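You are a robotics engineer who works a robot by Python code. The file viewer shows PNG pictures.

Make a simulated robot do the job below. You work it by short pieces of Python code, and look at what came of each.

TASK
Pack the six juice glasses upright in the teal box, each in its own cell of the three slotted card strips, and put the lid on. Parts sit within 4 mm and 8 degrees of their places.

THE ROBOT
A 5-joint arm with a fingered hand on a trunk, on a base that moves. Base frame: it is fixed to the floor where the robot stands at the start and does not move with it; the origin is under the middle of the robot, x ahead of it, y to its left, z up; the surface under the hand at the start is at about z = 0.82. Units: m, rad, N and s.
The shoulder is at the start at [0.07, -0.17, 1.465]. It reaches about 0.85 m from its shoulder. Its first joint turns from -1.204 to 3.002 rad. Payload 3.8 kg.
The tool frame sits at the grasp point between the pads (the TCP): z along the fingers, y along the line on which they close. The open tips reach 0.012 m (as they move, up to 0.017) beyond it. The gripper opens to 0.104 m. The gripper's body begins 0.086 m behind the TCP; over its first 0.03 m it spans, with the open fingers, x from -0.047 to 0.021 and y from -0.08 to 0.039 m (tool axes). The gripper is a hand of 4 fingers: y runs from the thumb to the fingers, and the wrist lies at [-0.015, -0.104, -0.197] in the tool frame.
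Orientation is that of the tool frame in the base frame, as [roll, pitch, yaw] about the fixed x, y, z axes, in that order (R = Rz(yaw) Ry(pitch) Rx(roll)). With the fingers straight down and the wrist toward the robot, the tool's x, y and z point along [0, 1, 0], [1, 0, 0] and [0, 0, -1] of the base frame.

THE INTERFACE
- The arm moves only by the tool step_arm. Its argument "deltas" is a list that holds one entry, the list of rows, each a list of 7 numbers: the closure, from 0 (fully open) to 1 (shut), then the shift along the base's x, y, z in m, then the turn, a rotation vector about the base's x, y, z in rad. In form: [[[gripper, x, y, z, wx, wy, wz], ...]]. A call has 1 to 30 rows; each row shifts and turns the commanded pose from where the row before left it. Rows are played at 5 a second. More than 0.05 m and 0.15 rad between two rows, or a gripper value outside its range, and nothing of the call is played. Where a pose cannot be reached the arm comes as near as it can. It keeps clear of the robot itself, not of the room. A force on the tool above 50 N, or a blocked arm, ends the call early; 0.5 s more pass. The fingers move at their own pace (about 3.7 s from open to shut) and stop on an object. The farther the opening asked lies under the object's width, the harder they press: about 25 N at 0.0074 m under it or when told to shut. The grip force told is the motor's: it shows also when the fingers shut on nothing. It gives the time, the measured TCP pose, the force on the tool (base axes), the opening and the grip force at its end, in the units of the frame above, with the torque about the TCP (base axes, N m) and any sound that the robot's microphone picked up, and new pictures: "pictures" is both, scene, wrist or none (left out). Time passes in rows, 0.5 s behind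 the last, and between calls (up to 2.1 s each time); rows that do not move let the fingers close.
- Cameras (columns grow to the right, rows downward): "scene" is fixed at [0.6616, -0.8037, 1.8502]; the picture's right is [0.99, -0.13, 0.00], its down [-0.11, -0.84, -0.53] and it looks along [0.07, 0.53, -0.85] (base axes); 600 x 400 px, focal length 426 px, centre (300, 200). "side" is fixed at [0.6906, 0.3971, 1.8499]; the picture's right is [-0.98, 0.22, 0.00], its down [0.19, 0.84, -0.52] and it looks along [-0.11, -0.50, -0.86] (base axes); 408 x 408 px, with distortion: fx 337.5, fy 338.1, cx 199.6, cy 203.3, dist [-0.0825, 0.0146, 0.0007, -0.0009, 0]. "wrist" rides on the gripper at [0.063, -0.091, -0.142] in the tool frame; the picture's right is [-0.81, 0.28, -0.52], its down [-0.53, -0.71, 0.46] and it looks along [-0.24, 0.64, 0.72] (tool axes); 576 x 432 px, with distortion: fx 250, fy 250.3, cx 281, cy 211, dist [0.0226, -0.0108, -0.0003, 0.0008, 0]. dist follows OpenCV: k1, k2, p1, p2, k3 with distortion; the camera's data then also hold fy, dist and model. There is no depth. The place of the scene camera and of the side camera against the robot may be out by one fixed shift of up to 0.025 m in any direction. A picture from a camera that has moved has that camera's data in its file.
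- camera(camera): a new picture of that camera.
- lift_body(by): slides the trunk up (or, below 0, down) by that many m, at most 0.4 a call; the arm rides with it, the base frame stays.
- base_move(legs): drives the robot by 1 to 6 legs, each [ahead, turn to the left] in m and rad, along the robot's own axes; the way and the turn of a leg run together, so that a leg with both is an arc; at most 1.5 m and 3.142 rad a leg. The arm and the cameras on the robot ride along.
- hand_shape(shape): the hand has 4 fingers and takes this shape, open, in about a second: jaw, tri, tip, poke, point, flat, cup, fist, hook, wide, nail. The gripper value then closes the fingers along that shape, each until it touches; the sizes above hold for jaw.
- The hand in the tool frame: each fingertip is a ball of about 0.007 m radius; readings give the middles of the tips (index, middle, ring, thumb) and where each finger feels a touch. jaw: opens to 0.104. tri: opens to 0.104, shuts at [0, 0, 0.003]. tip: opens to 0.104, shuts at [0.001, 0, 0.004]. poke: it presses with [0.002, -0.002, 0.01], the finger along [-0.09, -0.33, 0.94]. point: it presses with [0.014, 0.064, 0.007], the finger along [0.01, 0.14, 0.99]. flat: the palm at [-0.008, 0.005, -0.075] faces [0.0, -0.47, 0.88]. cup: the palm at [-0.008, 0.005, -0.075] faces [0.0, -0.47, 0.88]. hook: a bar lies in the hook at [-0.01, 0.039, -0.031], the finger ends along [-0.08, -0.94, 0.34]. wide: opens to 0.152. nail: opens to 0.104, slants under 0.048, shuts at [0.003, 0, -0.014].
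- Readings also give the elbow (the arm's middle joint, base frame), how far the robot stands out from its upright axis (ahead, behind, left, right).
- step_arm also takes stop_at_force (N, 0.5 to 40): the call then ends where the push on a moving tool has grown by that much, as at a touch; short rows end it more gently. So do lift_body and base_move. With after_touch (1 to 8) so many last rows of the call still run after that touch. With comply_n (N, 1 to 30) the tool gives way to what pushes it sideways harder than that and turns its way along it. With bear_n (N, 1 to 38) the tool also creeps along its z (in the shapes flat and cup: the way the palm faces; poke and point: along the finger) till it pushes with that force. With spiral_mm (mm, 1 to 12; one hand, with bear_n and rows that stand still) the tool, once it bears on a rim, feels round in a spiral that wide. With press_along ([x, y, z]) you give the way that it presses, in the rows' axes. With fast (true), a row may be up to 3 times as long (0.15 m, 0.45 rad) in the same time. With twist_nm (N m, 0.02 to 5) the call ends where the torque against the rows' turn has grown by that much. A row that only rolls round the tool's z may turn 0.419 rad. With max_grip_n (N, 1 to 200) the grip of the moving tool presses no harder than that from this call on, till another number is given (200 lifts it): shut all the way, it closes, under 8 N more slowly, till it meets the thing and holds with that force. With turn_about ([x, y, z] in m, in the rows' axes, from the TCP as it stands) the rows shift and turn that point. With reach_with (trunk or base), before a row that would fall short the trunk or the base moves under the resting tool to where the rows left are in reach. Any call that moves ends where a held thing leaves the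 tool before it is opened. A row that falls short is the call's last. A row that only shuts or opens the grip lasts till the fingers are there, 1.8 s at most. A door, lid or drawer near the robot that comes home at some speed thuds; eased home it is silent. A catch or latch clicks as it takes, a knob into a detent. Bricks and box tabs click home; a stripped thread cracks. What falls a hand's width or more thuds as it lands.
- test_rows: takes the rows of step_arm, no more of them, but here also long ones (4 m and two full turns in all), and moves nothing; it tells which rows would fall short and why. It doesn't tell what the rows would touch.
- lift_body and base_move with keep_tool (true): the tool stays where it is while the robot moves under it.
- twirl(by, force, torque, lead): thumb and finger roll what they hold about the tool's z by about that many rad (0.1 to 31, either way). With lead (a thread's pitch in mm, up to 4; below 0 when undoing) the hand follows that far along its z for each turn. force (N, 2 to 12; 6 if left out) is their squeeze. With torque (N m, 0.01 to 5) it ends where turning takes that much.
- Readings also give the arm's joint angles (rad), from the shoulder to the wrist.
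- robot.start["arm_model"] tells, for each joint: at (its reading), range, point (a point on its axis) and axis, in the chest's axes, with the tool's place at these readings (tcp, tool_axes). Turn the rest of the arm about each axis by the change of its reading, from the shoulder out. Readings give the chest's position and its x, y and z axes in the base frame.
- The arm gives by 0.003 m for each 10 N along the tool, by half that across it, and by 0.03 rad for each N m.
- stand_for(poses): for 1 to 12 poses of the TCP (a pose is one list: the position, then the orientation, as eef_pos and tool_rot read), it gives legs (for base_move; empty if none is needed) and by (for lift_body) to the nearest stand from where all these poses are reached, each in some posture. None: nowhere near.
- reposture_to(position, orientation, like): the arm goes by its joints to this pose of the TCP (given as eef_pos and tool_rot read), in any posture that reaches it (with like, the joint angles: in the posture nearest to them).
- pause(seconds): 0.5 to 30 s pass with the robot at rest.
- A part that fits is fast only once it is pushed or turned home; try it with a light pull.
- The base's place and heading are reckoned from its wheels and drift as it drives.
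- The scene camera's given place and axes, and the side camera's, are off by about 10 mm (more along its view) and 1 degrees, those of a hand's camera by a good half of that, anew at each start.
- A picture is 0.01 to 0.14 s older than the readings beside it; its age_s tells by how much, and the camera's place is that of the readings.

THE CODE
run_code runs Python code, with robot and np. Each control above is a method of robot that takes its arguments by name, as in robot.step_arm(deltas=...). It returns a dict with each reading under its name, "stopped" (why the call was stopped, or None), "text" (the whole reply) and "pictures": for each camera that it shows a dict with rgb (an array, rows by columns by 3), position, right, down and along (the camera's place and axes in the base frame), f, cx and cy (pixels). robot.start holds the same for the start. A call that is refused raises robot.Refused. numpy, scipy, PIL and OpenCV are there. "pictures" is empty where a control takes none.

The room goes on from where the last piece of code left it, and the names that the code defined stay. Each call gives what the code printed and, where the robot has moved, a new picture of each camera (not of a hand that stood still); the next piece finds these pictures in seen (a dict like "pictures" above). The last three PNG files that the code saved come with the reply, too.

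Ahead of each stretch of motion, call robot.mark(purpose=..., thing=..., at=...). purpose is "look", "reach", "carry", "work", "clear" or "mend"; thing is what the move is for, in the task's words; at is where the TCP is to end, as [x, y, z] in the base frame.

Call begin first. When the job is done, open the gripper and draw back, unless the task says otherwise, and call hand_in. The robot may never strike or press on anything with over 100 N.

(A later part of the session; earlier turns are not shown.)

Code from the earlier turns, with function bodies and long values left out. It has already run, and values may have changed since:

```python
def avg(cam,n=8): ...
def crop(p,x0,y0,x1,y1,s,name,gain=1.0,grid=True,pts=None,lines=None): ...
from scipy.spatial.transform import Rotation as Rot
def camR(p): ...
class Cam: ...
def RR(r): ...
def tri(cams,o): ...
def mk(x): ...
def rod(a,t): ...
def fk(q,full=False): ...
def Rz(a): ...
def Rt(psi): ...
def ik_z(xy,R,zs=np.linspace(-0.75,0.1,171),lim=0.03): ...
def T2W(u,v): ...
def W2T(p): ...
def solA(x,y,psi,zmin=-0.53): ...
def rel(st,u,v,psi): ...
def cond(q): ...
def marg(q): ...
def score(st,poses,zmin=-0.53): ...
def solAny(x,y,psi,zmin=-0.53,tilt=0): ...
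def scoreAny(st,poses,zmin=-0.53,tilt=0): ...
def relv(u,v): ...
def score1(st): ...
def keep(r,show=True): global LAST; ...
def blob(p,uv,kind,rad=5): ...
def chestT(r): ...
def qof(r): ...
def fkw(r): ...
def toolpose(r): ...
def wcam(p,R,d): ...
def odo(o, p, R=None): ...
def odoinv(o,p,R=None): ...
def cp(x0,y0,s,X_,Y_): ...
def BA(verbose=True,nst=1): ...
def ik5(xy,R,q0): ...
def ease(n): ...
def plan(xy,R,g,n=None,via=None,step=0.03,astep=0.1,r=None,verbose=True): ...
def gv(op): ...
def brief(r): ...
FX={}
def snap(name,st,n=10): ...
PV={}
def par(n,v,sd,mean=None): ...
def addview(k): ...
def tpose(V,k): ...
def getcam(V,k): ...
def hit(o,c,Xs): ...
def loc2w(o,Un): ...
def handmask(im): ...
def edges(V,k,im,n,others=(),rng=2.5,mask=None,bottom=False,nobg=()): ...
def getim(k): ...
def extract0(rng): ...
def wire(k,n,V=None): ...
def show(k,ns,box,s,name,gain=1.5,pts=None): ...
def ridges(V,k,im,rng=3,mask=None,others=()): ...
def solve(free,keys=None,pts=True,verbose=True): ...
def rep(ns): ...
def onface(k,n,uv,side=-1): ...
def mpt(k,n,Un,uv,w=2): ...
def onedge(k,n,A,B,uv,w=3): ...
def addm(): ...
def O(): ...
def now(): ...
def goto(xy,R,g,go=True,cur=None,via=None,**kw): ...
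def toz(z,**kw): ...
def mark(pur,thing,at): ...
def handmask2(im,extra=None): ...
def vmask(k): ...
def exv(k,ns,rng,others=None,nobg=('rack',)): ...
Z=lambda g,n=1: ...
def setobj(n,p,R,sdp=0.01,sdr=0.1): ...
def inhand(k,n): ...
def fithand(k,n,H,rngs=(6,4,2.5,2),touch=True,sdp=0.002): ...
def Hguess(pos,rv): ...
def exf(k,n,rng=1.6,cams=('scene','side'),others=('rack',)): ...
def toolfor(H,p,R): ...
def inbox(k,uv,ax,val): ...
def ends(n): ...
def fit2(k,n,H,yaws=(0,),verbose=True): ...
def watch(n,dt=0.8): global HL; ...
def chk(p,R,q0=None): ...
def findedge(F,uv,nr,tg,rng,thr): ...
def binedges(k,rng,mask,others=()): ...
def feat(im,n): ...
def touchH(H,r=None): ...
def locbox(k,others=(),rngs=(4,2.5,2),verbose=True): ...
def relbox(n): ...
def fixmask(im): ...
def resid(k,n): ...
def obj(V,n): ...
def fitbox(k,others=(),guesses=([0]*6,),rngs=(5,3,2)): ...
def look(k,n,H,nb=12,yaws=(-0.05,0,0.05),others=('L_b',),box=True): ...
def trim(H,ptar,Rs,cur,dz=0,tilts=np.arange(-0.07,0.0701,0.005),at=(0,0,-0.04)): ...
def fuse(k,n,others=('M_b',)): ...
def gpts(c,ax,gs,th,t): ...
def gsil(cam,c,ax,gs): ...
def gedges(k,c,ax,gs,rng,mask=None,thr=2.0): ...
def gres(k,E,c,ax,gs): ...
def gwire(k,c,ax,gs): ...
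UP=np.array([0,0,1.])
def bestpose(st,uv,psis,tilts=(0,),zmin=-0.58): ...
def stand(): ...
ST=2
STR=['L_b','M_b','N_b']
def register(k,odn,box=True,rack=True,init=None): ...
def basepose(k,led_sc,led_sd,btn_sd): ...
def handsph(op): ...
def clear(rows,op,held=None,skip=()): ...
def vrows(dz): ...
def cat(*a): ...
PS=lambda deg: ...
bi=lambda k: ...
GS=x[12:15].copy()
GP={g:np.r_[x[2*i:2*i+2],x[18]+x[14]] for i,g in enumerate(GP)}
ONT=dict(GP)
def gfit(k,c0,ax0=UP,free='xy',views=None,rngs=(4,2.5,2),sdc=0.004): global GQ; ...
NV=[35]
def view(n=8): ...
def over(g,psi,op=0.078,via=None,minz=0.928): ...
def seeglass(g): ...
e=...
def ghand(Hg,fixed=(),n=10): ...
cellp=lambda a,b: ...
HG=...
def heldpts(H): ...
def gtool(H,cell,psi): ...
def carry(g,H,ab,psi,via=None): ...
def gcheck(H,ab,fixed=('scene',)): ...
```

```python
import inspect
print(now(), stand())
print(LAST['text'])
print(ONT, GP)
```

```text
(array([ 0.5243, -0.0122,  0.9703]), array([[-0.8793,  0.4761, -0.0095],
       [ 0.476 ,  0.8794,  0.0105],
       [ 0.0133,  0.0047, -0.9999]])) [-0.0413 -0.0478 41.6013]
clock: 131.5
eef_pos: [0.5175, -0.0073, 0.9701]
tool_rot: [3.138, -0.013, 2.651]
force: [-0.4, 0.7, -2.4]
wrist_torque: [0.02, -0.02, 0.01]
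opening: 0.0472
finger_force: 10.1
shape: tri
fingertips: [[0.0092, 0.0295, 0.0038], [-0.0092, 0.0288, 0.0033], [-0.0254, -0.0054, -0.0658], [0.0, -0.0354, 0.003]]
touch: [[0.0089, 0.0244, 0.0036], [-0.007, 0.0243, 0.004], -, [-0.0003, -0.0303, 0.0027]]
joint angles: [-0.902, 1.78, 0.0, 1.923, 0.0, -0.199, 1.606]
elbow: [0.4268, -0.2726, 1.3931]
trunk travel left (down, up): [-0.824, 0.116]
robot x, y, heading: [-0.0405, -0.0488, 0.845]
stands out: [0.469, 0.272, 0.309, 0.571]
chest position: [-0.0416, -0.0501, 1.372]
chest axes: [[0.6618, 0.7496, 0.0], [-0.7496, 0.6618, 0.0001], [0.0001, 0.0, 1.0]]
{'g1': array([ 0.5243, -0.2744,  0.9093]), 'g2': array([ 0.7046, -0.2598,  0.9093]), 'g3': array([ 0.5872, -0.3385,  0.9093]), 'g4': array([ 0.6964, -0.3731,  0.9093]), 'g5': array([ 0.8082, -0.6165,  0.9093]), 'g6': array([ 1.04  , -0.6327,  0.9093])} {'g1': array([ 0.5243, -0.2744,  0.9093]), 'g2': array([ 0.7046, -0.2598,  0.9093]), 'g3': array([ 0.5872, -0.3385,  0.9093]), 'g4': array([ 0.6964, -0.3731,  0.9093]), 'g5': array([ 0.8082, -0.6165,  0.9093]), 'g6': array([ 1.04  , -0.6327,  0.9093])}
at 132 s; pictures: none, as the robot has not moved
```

```python
p,R=now();mark('carry','juice glass',np.r_[p[:2],0.901])
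toz(0.909)
r=brief(robot.lift_body(by=-0.011,stop_at_force=2.5))
print(now()[0])
k=view();crop(getim(k),60,100,420,432,3,'a.png',1.7,lines=wire(k,'bin'))
crop(FX[k]['scene'],175,105,275,225,8,'b.png',1.4)
```

```text
{'stopped': None, 'clock': 132.8, 'eef_pos': [0.518, -0.0074, 0.9097], 'tool_rot': [3.138, -0.013, 2.651], 'force': [0.4, 0.5, -0.5], 'wrist_torque': [-0.01, -0.05, 0.0], 'opening': 0.0472, 'finger_force': 10.1, 'fingertips': [[0.0092, 0.0295, 0.0038], [-0.0092, 0.0288, 0.0033], [-0.0254, -0.0054, -0.0658], [0.0, -0.0354, 0.003]], 'touch': [[0.0093, 0.0251, 0.0039], [-0.0073, 0.0249, 0.0041], None, [0.0006, -0.03, 0.0034]], 'joint angles': [-0.902, 1.78, 0.0, 1.923, 0.0, -0.197, 1.604], 'trunk travel left (down, up)': [-0.763, 0.177], 'chest position': [-0.0411, -0.0506, 1.3109]}
{'stopped': 'the force on the tool changed by as much as was asked; the commanded pose is now the measured one', 'clock': 134.2, 'eef_pos': [0.5181, -0.009, 0.9011], 'tool_rot': [3.134, -0.014, 2.651], 'force': [0.0, -0.1, 0.3], 'wrist_torque': [0.02, -0.01, 0.0], 'opening': 0.048, 'finger_force': 10.2, 'fingertips': [[0.0089, 0.029, 0.0043], [-0.0092, 0.0288, 0.0033], [-0.0254, -0.0054, -0.0658], [0.0, -0.0354, 0.003]], 'touch': [[0.0076, 0.0253, 0.0034], [-0.0067, 0.0245, 0.0029], None, [0.0002, -0.0295, 0.0035]], 'joint angles': [-0.901, 1.778, 0.0, 1.923, 0.0, -0.199, 1.604], 'trunk travel left (down, up)': [-0.755, 0.185], 'chest position': [-0.0415, -0.0502, 1.3033]}
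[ 0.5245 -0.0131  0.9013]
at 134 s; pictures: scene, wrist, side, a.png, b.png
```

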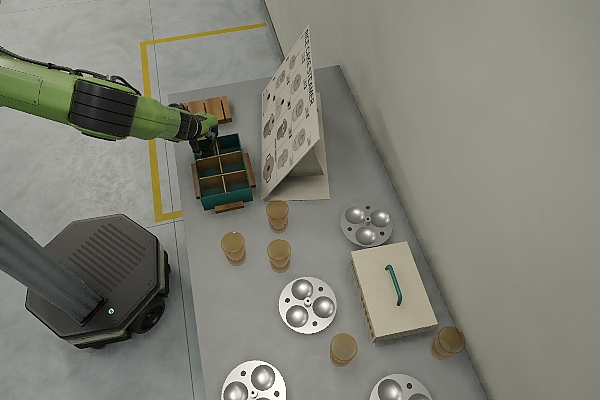

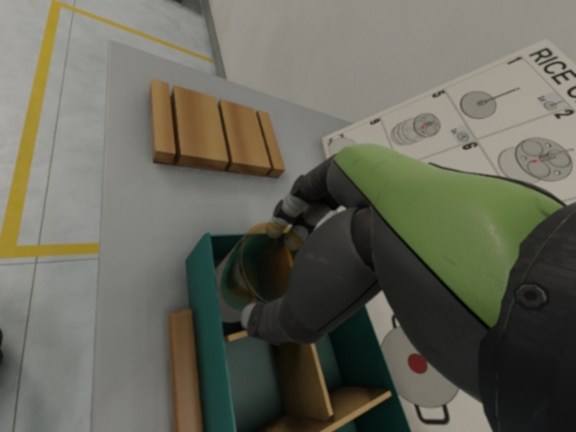

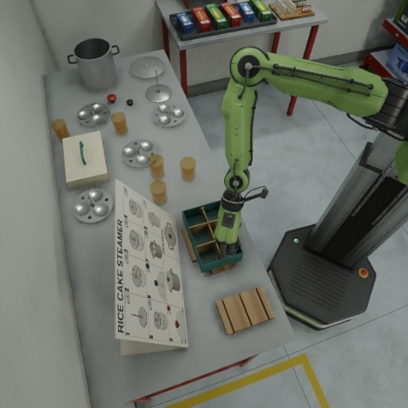

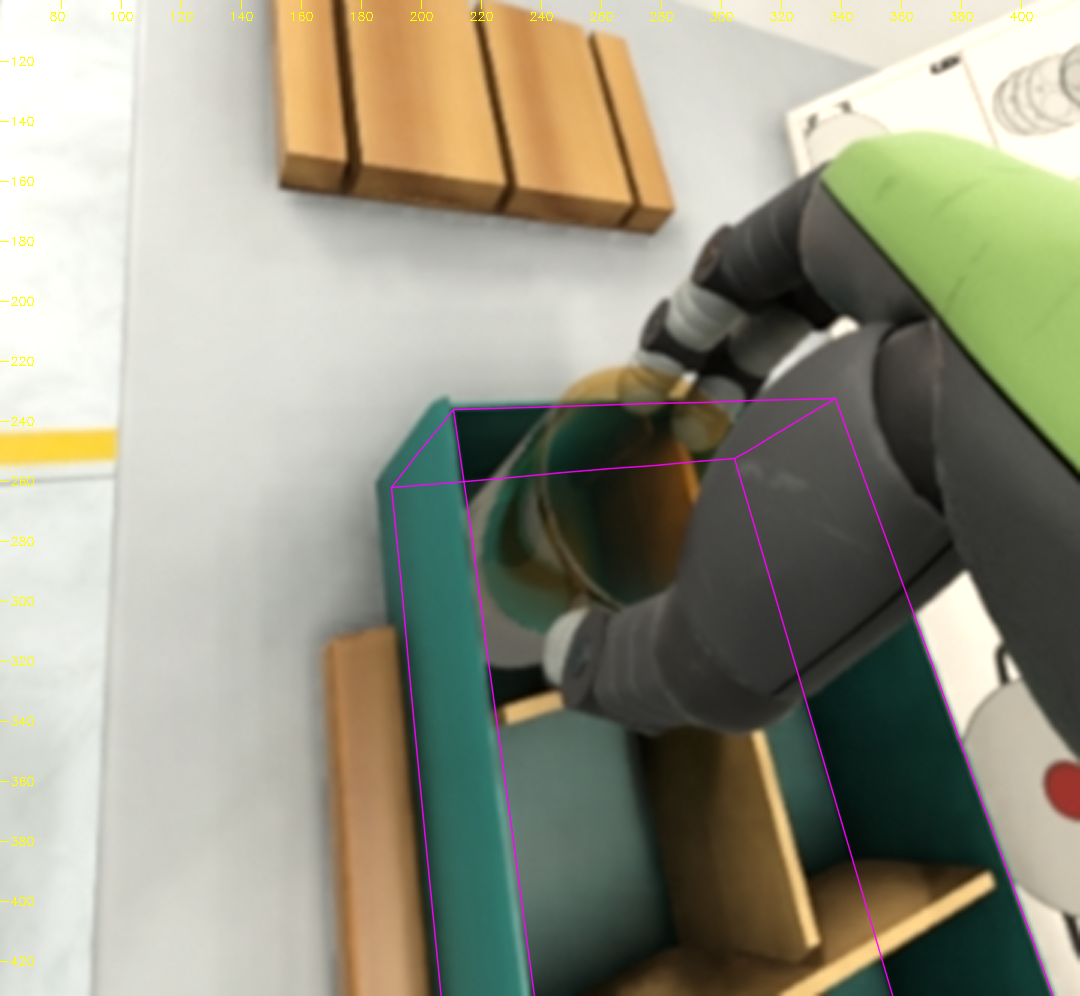

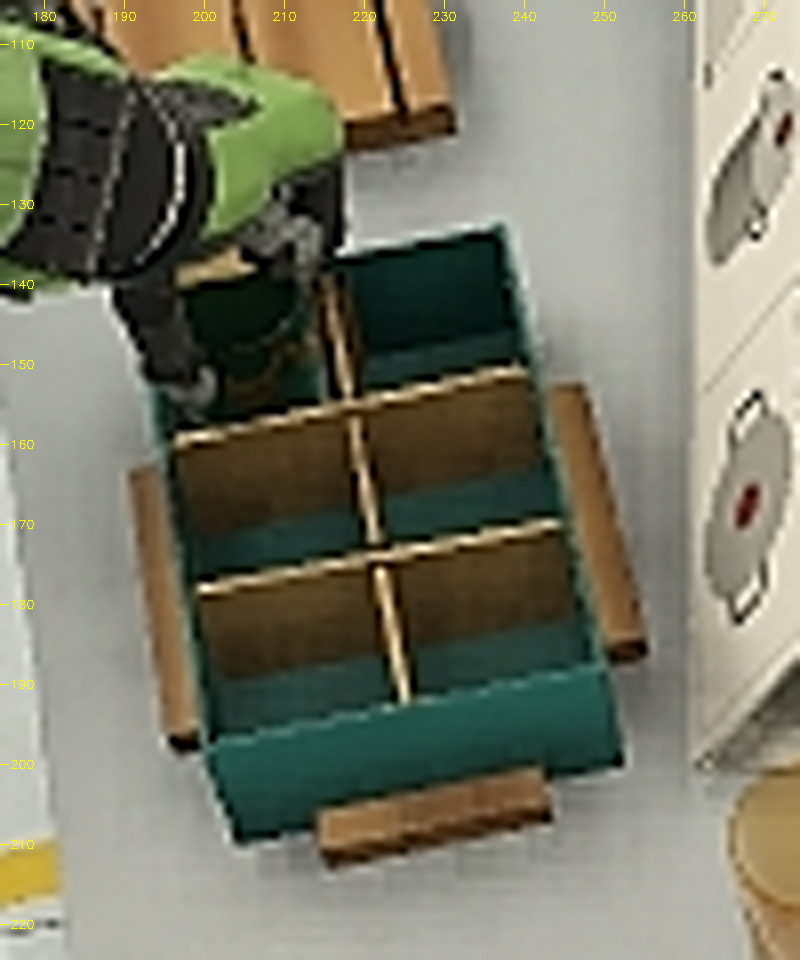

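```python
ONT['g1']=np.r_[cellp(-1,1)[:2],0.912]
for g in('g2','g3','g4'):
    print(g,gfit(k,GP[g],views=['scene:'+k,'side:'+k])[0]-GP[g])
p,R=now()
for g,psis in(('g3',(0,10,20,30,40)),('g2',(0,10,20)),('g4',(0,10,20,30))):
  for psi in psis:
    try:
        rows,ps=goto(GP[g],PS(psi),gv(0.078),go=False,verbose=False)
        print(g,psi,len(rows[0]),(ps[:,2]-ps[0,2]).min().round(3),(ps[-1,2]-ps[0,2]).round(3),chk(GP[g],PS(psi)))
    except Exception as e: print(g,psi,e)
for ab,psi in(((1,1),50),((1,1),40),((-1,0),39),((1,0),39)): print(ab,psi,chk(cellp(*ab),PS(psi)))
```

```text
glass fit n [32, 25] good 53.0 med 0.21 shift [ 0.183  -0.0597  0.0001] tilt [ 0. -0.]
g2 [ 0.0002 -0.0001  0.    ]
glass fit n [33, 24] good 55.0 med 0.18 shift [ 0.1585 -0.4226  0.0002] tilt [ 0. -0.]
g3 [ 0.0002 -0.0004  0.    ]
glass fit n [32, 21] good 51.0 med 0.19 shift [ 0.3346 -0.1498  0.0001] tilt [-0. -0.]
g4 [ 0.0003 -0.0001  0.    ]
g3 0 15 -0.127 -0.126 [(np.float64(-0.535), array([-0.87,  1.16,  1.21, -0.09,  1.74]), np.float64(0.286), np.float64(0.188))]
g3 10 15 -0.124 -0.124 [(np.float64(-0.532), array([-0.85,  1.16,  1.14,  0.08,  1.59]), np.float64(0.299), np.float64(0.245))]
g3 20 15 -0.116 -0.114 [(np.float64(-0.523), array([-0.87,  1.18,  1.08,  0.25,  1.48]), np.float64(0.286), np.float64(0.311))]
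g3 30 15 -0.104 -0.1 [(np.float64(-0.508), array([-0.89,  1.22,  1.03,  0.41,  1.38]), np.float64(0.262), np.float64(0.38))]
g3 40 15 -0.093 -0.082 [(np.float64(-0.49), array([-0.92,  1.27,  0.98,  0.57,  1.29]), np.float64(0.233), np.float64(0.377))]
g2 0 14 -0.038 -0.02 [(np.float64(-0.426), array([-1.11,  1.7 ,  1.21, -0.06,  2.33]), np.float64(0.038), np.float64(0.285))]
g2 10 14 -0.037 -0.012 [(np.float64(-0.418), array([-1.02,  1.63,  1.16,  0.09,  2.09]), np.float64(0.131), np.float64(0.317))]
g2 20 14 -0.035 -0.002 [(np.float64(-0.408), array([-0.97,  1.6 ,  1.09,  0.26,  1.91]), np.float64(0.185), np.float64(0.332))]
g4 0 18 -0.065 -0.015 [(np.float64(0.062), array([ 1.94,  1.25,  0.79, -1.92, -0.6 ]), np.float64(0.086), np.float64(0.424)), (np.float64(-0.421), array([-1.02,  1.5 ,  0.92,  0.23,  2.1 ]), np.float64(0.128), np.float64(0.307))]
g4 10 18 -0.062 -0.003 [(np.float64(0.05), array([ 2.03,  1.25,  0.68, -1.92, -0.78]), np.float64(0.092), np.float64(0.39)), (np.float64(-0.409), array([-0.97,  1.47,  0.84,  0.41,  1.92]), np.float64(0.185), np.float64(0.306))]
g4 20 18 -0.058 0.017 [(np.float64(0.031), array([ 2.11,  1.26,  0.57, -1.9 , -0.95]), np.float64(0.102), np.float64(0.344)), (np.float64(-0.39), array([-0.94,  1.48,  0.74,  0.6 ,  1.78]), np.float64(0.214), np.float64(0.284))]
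g4 30 18 -0.054 0.046 [(np.float64(0.001), array([ 2.17,  1.28,  0.44, -1.88, -1.12]), np.float64(0.126), np.float64(0.281)), (np.float64(-0.36), array([-0.93,  1.5 ,  0.63,  0.81,  1.66]), np.float64(0.226), np.float64(0.246))]
(1, 1) 50 [(np.float64(-0.377), array([-0.9 ,  1.91,  1.76, -0.1 ,  1.8 ]), np.float64(0.253), np.float64(0.37))]
(1, 1) 40 [(np.float64(-0.382), array([-0.93,  1.95,  1.82, -0.26,  1.97]), np.float64(0.22), np.float64(0.33))]
(-1, 0) 39 [(np.float64(-0.448), array([-0.92,  1.54,  1.88, -0.34,  1.58]), np.float64(0.228), np.float64(0.27))]
(1, 0) 39 [(np.float64(-0.418), array([-0.93,  1.73,  1.71, -0.16,  1.76]), np.float64(0.222), np.float64(0.33))]
at 134 s; pictures: scene, wrist, side
```

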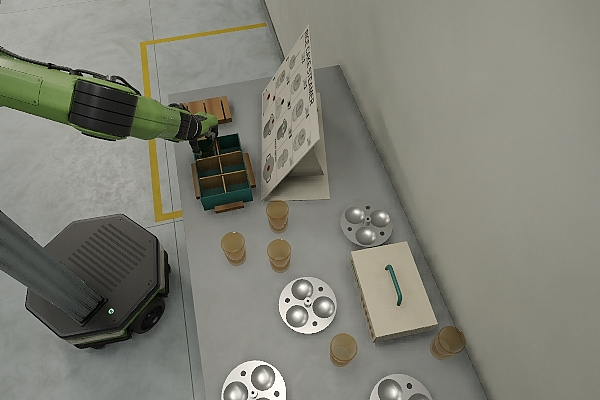

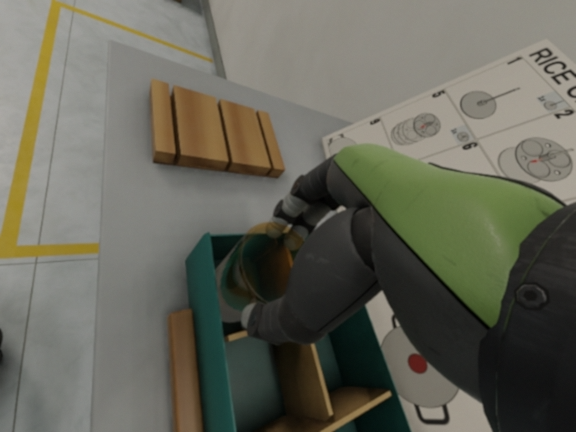

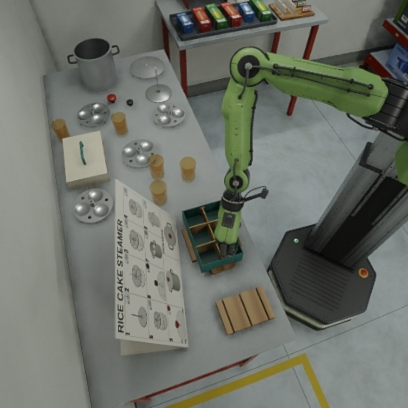

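```python
def release(g,ab,up,op=0.064):
    p,R=now();mark('clear','juice glass',p+[0,0,up])
    brief(robot.step_arm(deltas=Z(gv(op))))
    ONT[g]=np.r_[cellp(*ab)[:2],0.912]
    assert all(t is None for t in LAST['touch']),LAST['touch']
    brief(robot.lift_body(by=up))
release('g1',(-1,1),0.14)
k=view();c1,_=gfit(k,ONT['g1'],views=[k,'scene:'+k,'side:'+k]);print((c1-cellp(-1,1))@obj(PV,'box')[1]*1000)
crop(FX[k]['scene'],175,105,275,225,8,'b.png',1.4,lines=gwire('scene',c1,UP,GS))
crop(getim(k),60,100,420,432,3,'c.png',1.7,lines=wire(k,'bin')+gwire(k,c1,UP,GS))
e=over('g3',40,minz=0.94)
```

```text
{'stopped': None, 'clock': 135.6, 'eef_pos': [0.5175, -0.0073, 0.9015], 'tool_rot': [3.134, -0.014, 2.651], 'force': [0.5, -0.2, -0.1], 'mean force': [0.28, -0.03, 0.04], 'wrist_torque': [0.0, -0.02, 0.0], 'opening': 0.0643, 'finger_force': 0.2, 'fingertips': [[0.0091, 0.0393, 0.0038], [-0.0092, 0.0391, 0.0034], [-0.0252, -0.0076, -0.0557], [0.0001, -0.0388, 0.0024]], 'joint angles': [-0.901, 1.778, 0.0, 1.923, 0.0, -0.199, 1.602], "joints allow a turn about the tool's z of": [0.175, -0.175], 'trunk travel left (down, up)': [-0.755, 0.185], 'chest position': [-0.0416, -0.0505, 1.3032]}
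Traceback (most recent call last):
  File "code79", line 7, in <module>
    release('g1',(-1,1),0.14)
    ~~~~~~~^^^^^^^^^^^^^^^^^^
  File "code79", line 5, in release
    assert all(t is None for t in LAST['touch']),LAST['touch']
                                  ~~~~^^^^^^^^^
KeyError: 'touch'
at 136 s; pictures: scene, wrist, side
```

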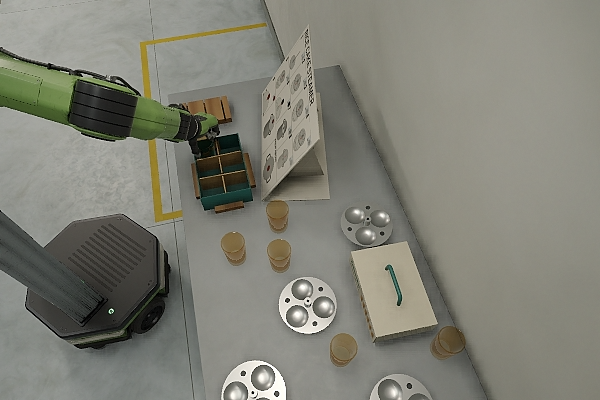

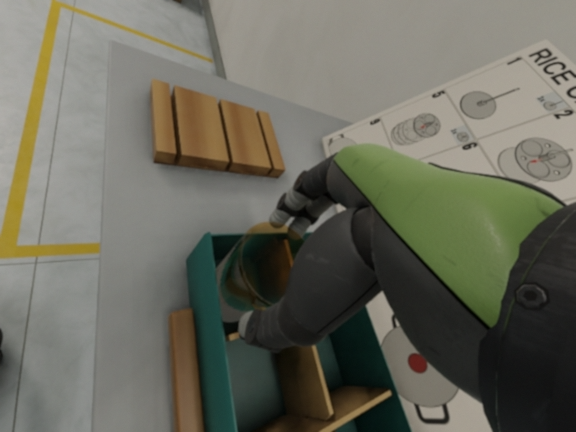

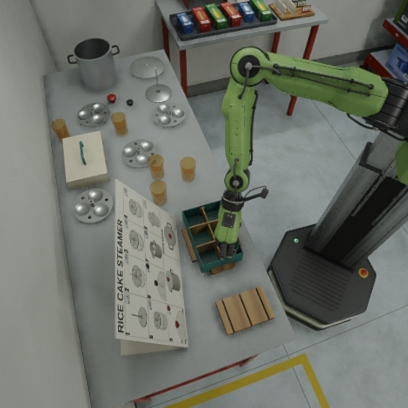

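```python
def release(g,ab,up,op=0.065):
    p,R=now();mark('clear','juice glass',p+[0,0,up])
    brief(robot.step_arm(deltas=Z(gv(op))))
    ONT[g]=np.r_[cellp(*ab)[:2],0.912]
    assert all(t is None for t in LAST.get('touch',[])),LAST['touch']
    brief(robot.lift_body(by=up))
brief(robot.lift_body(by=0.14))
def placed(g,ab):
    k=view();c1,_=gfit(k,ONT[g],views=[k,'scene:'+k,'side:'+k]);print('placed off',(c1-cellp(*ab))@obj(PV,'box')[1]*1000)
    crop(FX[k]['scene'],175,105,275,225,8,'b.png',1.4,lines=gwire('scene',c1,UP,GS))
    crop(getim(k),60,100,420,432,3,'c.png',1.7,lines=wire(k,'bin')+gwire(k,c1,UP,GS));return k
k=placed('g1',(-1,1))
e=over('g3',40,minz=0.94)
```

```text
{'stopped': None, 'clock': 137.8, 'eef_pos': [0.5176, -0.0089, 1.0407], 'tool_rot': [3.134, -0.014, 2.651], 'force': [0.0, -0.4, -0.2], 'wrist_torque': [-0.01, -0.01, 0.0], 'opening': 0.0643, 'finger_force': 0.1, 'fingertips': [[0.0091, 0.0393, 0.0038], [-0.0092, 0.0391, 0.0034], [-0.0252, -0.0076, -0.0557], [0.0001, -0.0388, 0.0024]], 'joint angles': [-0.902, 1.777, 0.0, 1.925, 0.0, -0.201, 1.6], 'trunk travel left (down, up)': [-0.895, 0.045], 'chest position': [-0.0412, -0.0509, 1.4435]}
glass fit n [28, 7, 5] good 30.0 med 0.27 shift [-1.3578  0.1638  0.0001] tilt [-0.  0.]
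placed off [-1.3306  0.3163 29.8105]
{'box': 0.052, 'g2': 0.05, 'g3': 0.009, 'g4': 0.049}
n 15 z [1.035 1.024 1.012 0.998 0.984 0.971 0.96  0.951 0.946 0.942 0.942 0.944 0.947 0.95  0.953] q [-0.9203  1.2657  0.9837  0.5686  1.2872] marg 0.214 cond 0.342
{'stopped': None, 'clock': 141.3, 'eef_pos': [0.5825, -0.3329, 0.9523], 'tool_rot': [-3.14, -0.004, 2.394], 'force': [0.0, 0.5, 0.1], 'wrist_torque': [-0.01, 0.0, 0.0], 'opening': 0.0781, 'finger_force': 0.0, 'fingertips': [[0.0095, 0.0451, 0.0043], [-0.0091, 0.046, 0.0047], [-0.0252, -0.0076, -0.0557], [0.0, -0.0468, 0.0031]], 'joint angles': [-0.923, 1.269, 0.0, 0.981, 0.0, 0.576, 1.29], "joints allow a turn about the tool's z of": [0.0, 0.0], 'trunk travel left (down, up)': [-0.895, 0.045], 'chest position': [-0.0413, -0.0512, 1.4414]}
err [0.0427 0.0715] [0.0009 0.0036 0.0034] z 0.9521332744447852
glass fit n [68] good 68.0 med 0.14 shift [ 0.1037 -0.6592  0.0004] tilt [0. 0.]
glass in tool [-0.6818 -0.4152 42.8551]
at 141 s; pictures: scene, wrist, side, b.png, c.png, a.png
```

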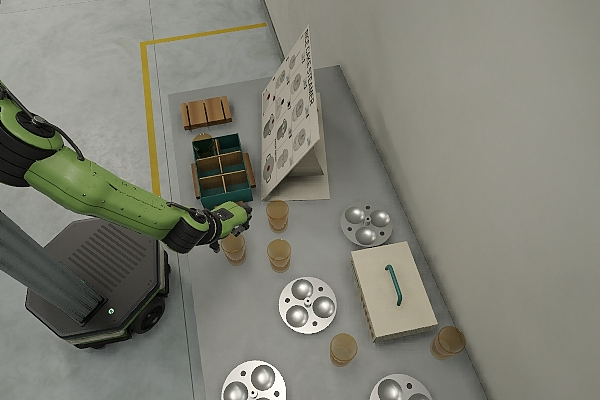

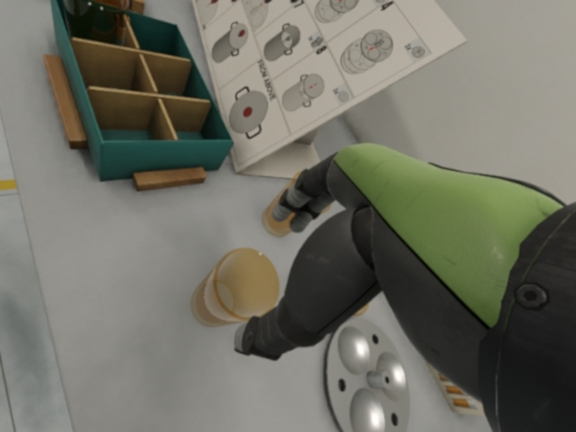

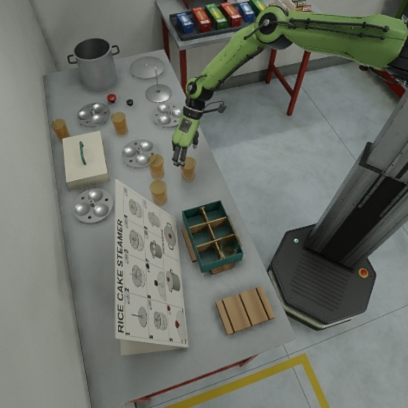

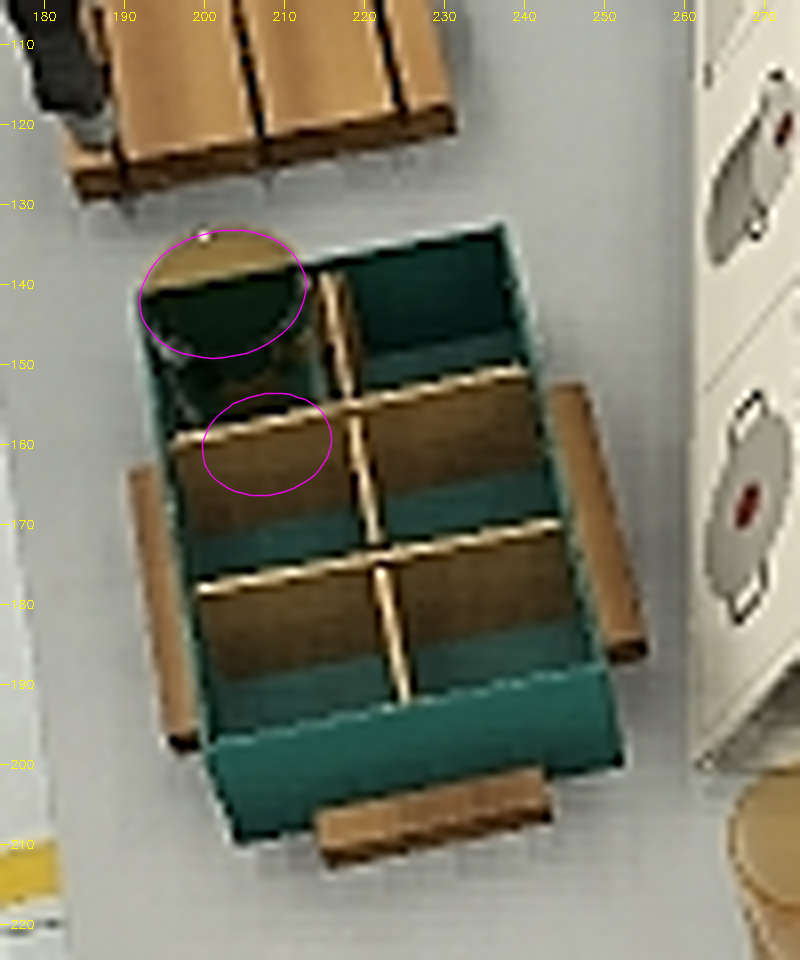

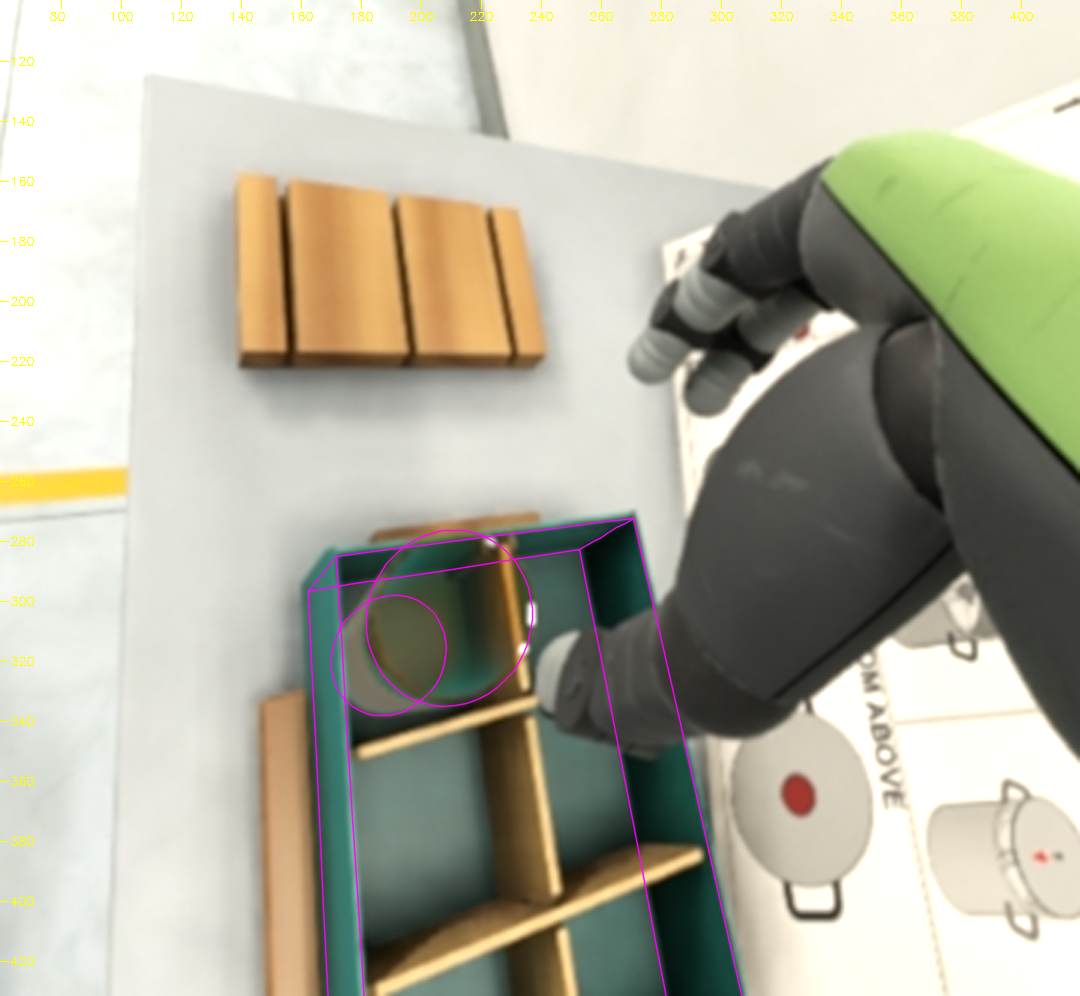

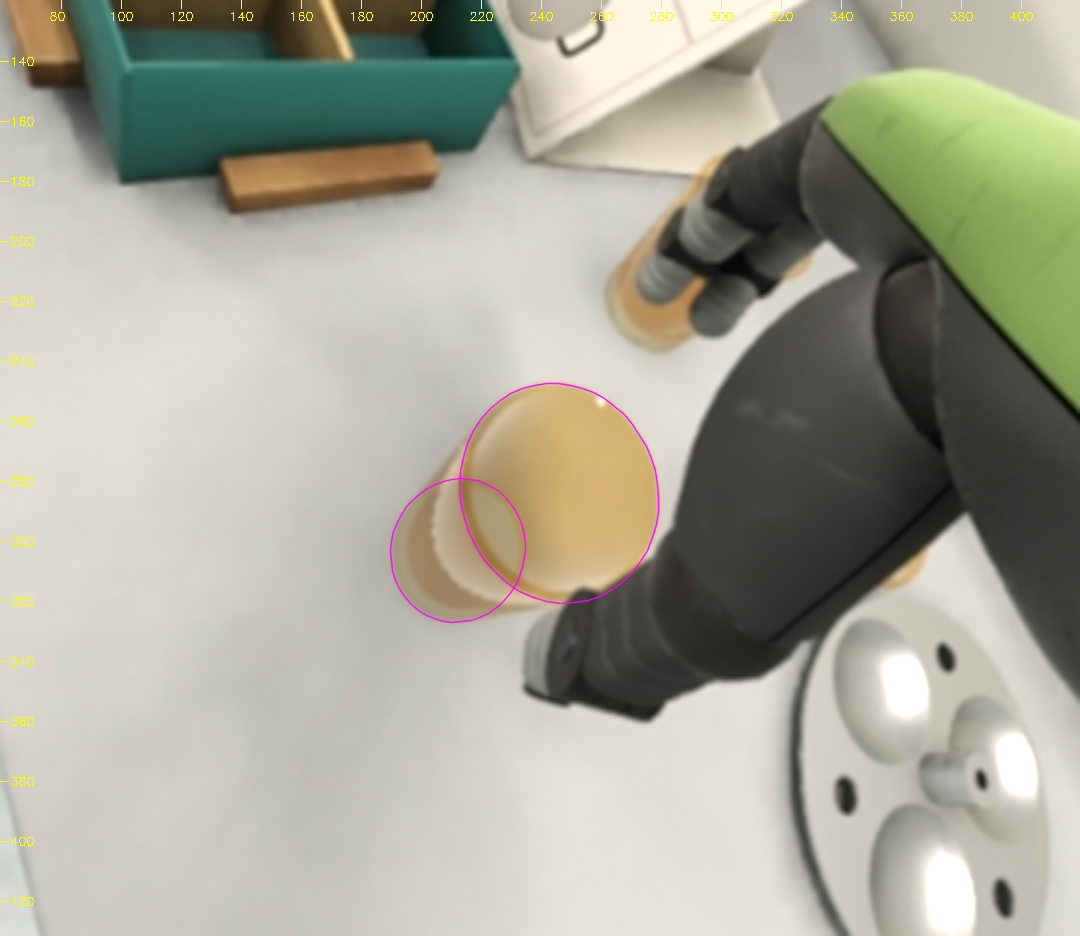

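```python
H0=(np.array([0.001,-0.0015,-0.0103]),-UP)
def pick(g,ab,up):
    toz(0.899)
    brief(robot.step_arm(deltas=Z(1.0),max_grip_n=10))
    assert 0.04<LAST['opening']<0.056 and LAST['finger_force']>7,'grip'
    mark('carry','juice glass',np.r_[cellp(*ab)[:2],0.901])
    brief(robot.lift_body(by=up))
    k,H,c,ax=ghand(H0)
    crop(getim(k),60,100,420,432,3,'a.png',1.7,lines=gwire(k,c,ax,GS))
    return H
HG=pick('g3',(1,1),0.085)
pg,Rg=gtool(HG,cellp(1,1),50)
rows,ps=goto(pg,Rg,1.0,go=False);clear(cat(rows,vrows(0.97-ps[-1,2])),0.05,heldpts(HG),skip=('g3',));clear(cat(rows,vrows(0.901-ps[-1,2])),0.065,skip=('g3',))
```

```text
{'stopped': None, 'clock': 142.5, 'eef_pos': [0.5822, -0.3337, 0.9002], 'tool_rot': [-3.139, 0.0, 2.395], 'force': [0.2, 0.6, 0.2], 'wrist_torque': [0.01, 0.01, 0.01], 'opening': 0.0781, 'finger_force': 0.1, 'fingertips': [[0.0095, 0.0451, 0.0043], [-0.0091, 0.046, 0.0047], [-0.0252, -0.0076, -0.0557], [0.0, -0.0468, 0.0031]], 'joint angles': [-0.922, 1.269, 0.0, 0.983, 0.0, 0.572, 1.288], 'trunk travel left (down, up)': [-0.842, 0.098], 'chest position': [-0.0422, -0.0515, 1.3888]}
{'stopped': None, 'clock': 144.6, 'eef_pos': [0.5813, -0.3333, 0.8989], 'tool_rot': [-3.14, 0.0, 2.394], 'force': [-0.2, -0.2, 0.0], 'mean force': [0.13, -0.18, -0.12], 'wrist_torque': [-0.02, 0.01, 0.0], 'opening': 0.0487, 'finger_force': 10.2, 'fingertips': [[0.0093, 0.0296, 0.0039], [-0.0094, 0.031, 0.0034], [-0.0247, -0.0068, -0.0609], [0.0004, -0.0327, 0.003]], 'touch': [[0.0069, 0.0262, 0.004], [-0.008, 0.0259, 0.0037], None, [-0.0001, -0.0282, 0.0025]], 'joint angles': [-0.922, 1.267, 0.0, 0.984, 0.0, 0.571, 1.288], "joints allow a turn about the tool's z of": [0.0, 0.0], 'trunk travel left (down, up)': [-0.842, 0.098], 'chest position': [-0.0417, -0.0517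, 1.3888]}
{'stopped': None, 'clock': 146.2, 'eef_pos': [0.5831, -0.3328, 0.9842], 'tool_rot': [3.14, -0.006, 2.393], 'force': [-0.4, -0.1, -1.1], 'wrist_torque': [-0.01, 0.0, 0.04], 'opening': 0.0487, 'finger_force': 9.9, 'fingertips': [[0.0093, 0.0296, 0.0039], [-0.0094, 0.031, 0.0034], [-0.0261, -0.0037, -0.0654], [-0.0006, -0.0329, 0.0028]], 'touch': [[0.0072, 0.0263, 0.0038], [-0.0074, 0.0263, 0.0038], None, [-0.0001, -0.0286, 0.0032]], 'joint angles': [-0.922, 1.269, 0.0, 0.983, 0.0, 0.576, 1.292], 'trunk travel left (down, up)': [-0.927, 0.013], 'chest position': [-0.0407, -0.0513, 1.4743]}
glass fit n [45] good 44.0 med 0.07 shift [ 1.3793 -0.9066  0.2192] tilt [-0.0001 -0.0055]
in hand [ -0.6251  -1.2181 -10.5283] [ 0.002  -0.0035 -1.    ]
n 15 z [0.983 0.982 0.981 0.982 0.986 0.992 1.001 1.012 1.025 1.04  1.055 1.069 1.082 1.091 1.098] q [-0.9021  1.9252  1.7645 -0.0995  1.8095] marg 0.220 cond 0.367
{'box': 0.012, 'g1': 0.013}
{'box': 0.007, 'g1': 0.01}
at 146 s; pictures: scene, wrist, side, a.png
```

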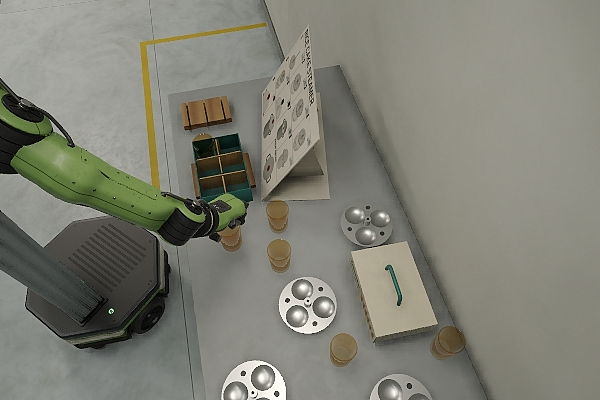

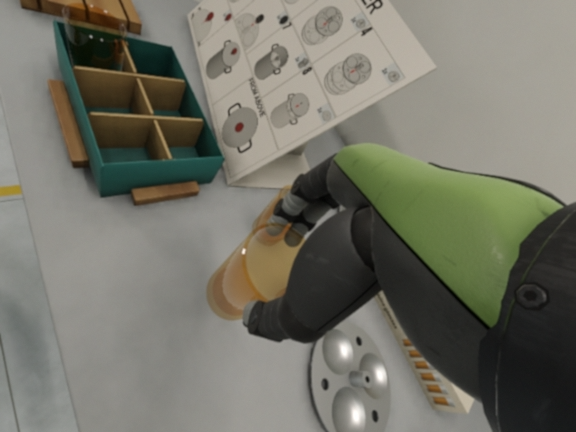

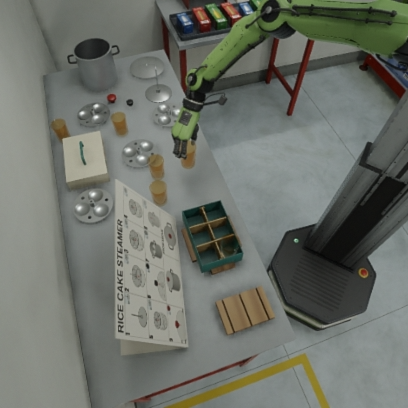

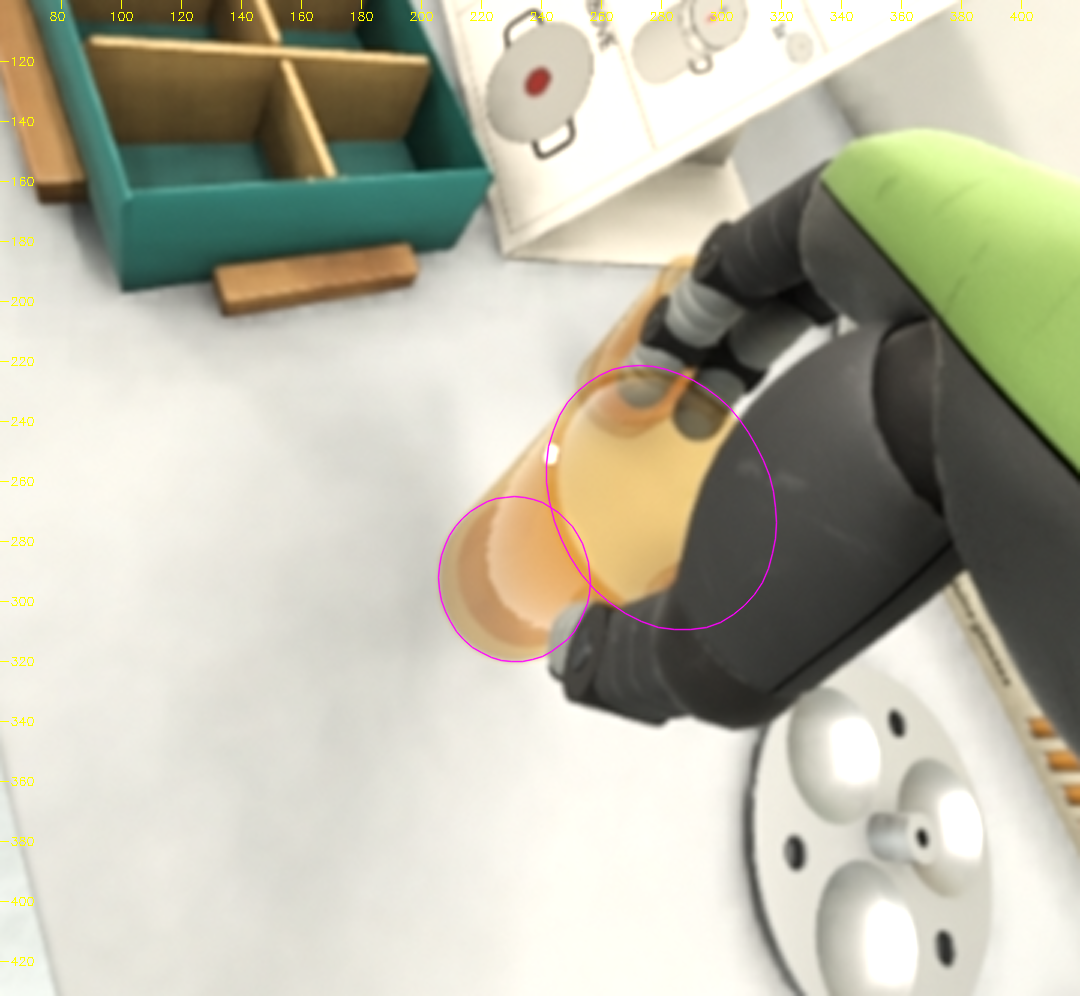

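```python
carry('g3',HG,(1,1),50)
toz(0.97)
k,HG2,top,bot=gcheck(HG,(1,1))
p,R=now();print('by kinematics',(p+R@HG[0]-cellp(1,1))@obj(PV,'box')[1]*1000)
```

```text
{'box': 0.038}
n 15 z [0.983 0.982 0.981 0.982 0.986 0.992 1.001 1.012 1.025 1.04  1.055 1.069 1.082 1.091 1.098] q [-0.9021  1.9252  1.7645 -0.0995  1.8095] marg 0.220 cond 0.367
{'stopped': None, 'clock': 149.7, 'eef_pos': [0.5813, -0.0015, 1.0991], 'tool_rot': [-3.138, -0.005, 2.561], 'force': [0.0, -0.8, -0.8], 'wrist_torque': [0.0, -0.02, 0.01], 'opening': 0.0487, 'finger_force': 10.0, 'fingertips': [[0.0093, 0.0296, 0.0039], [-0.0094, 0.031, 0.0034], [-0.0261, -0.0037, -0.0654], [-0.0006, -0.0329, 0.0028]], 'touch': [[0.0067, 0.0259, 0.004], [-0.008, 0.0259, 0.0041], None, [0.0, -0.0276, 0.0028]], 'joint angles': [-0.899, 1.92, 0.0, 1.765, 0.0, -0.099, 1.808], "joints allow a turn about the tool's z of": [0.0, 0.0], 'trunk travel left (down, up)': [-0.927, 0.013], 'chest position': [-0.0412, -0.0505, 1.4746]}
err [-0.679   0.0013] [ 0.0023  0.0014 -0.0031] z 1.0989490396693942
{'stopped': None, 'clock': 151.7, 'eef_pos': [0.5814, -0.0006, 0.9695], 'tool_rot': [-3.14, -0.005, 2.562], 'force': [-1.4, -0.2, -0.9], 'wrist_torque': [-0.01, -0.01, 0.01], 'opening': 0.0487, 'finger_force': 9.8, 'fingertips': [[0.0093, 0.0296, 0.0039], [-0.0094, 0.031, 0.0034], [-0.0261, -0.0037, -0.0654], [-0.0006, -0.0329, 0.0028]], 'touch': [[0.0076, 0.0257, 0.0045], [-0.0075, 0.0257, 0.0045], None, [0.0, -0.0278, 0.0034]], 'joint angles': [-0.899, 1.92, 0.0, 1.763, 0.0, -0.098, 1.808], 'trunk travel left (down, up)': [-0.798, 0.142], 'chest position': [-0.0417, -0.0501, 1.3467]}
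glass fit n [33, 8] good 37.0 med 0.15 shift [ 1.5832  0.8545 -0.3586] tilt [0.0253 0.0009]
in hand [ -1.476    0.3683 -10.1751] [-0.0167  0.0134 -0.9998]
box moved [-0.5975  1.2083 -0.5355] [-0.0011 -0.0097 -0.0036] score 25.742846753146697
top [ 2.5762 -0.0533 98.5625] bottom [-0.4384  0.202  12.2392]
by kinematics [-0.4114  0.4665 98.6587]
at 152 s; pictures: scene, wrist, side, a.png, b.png
```

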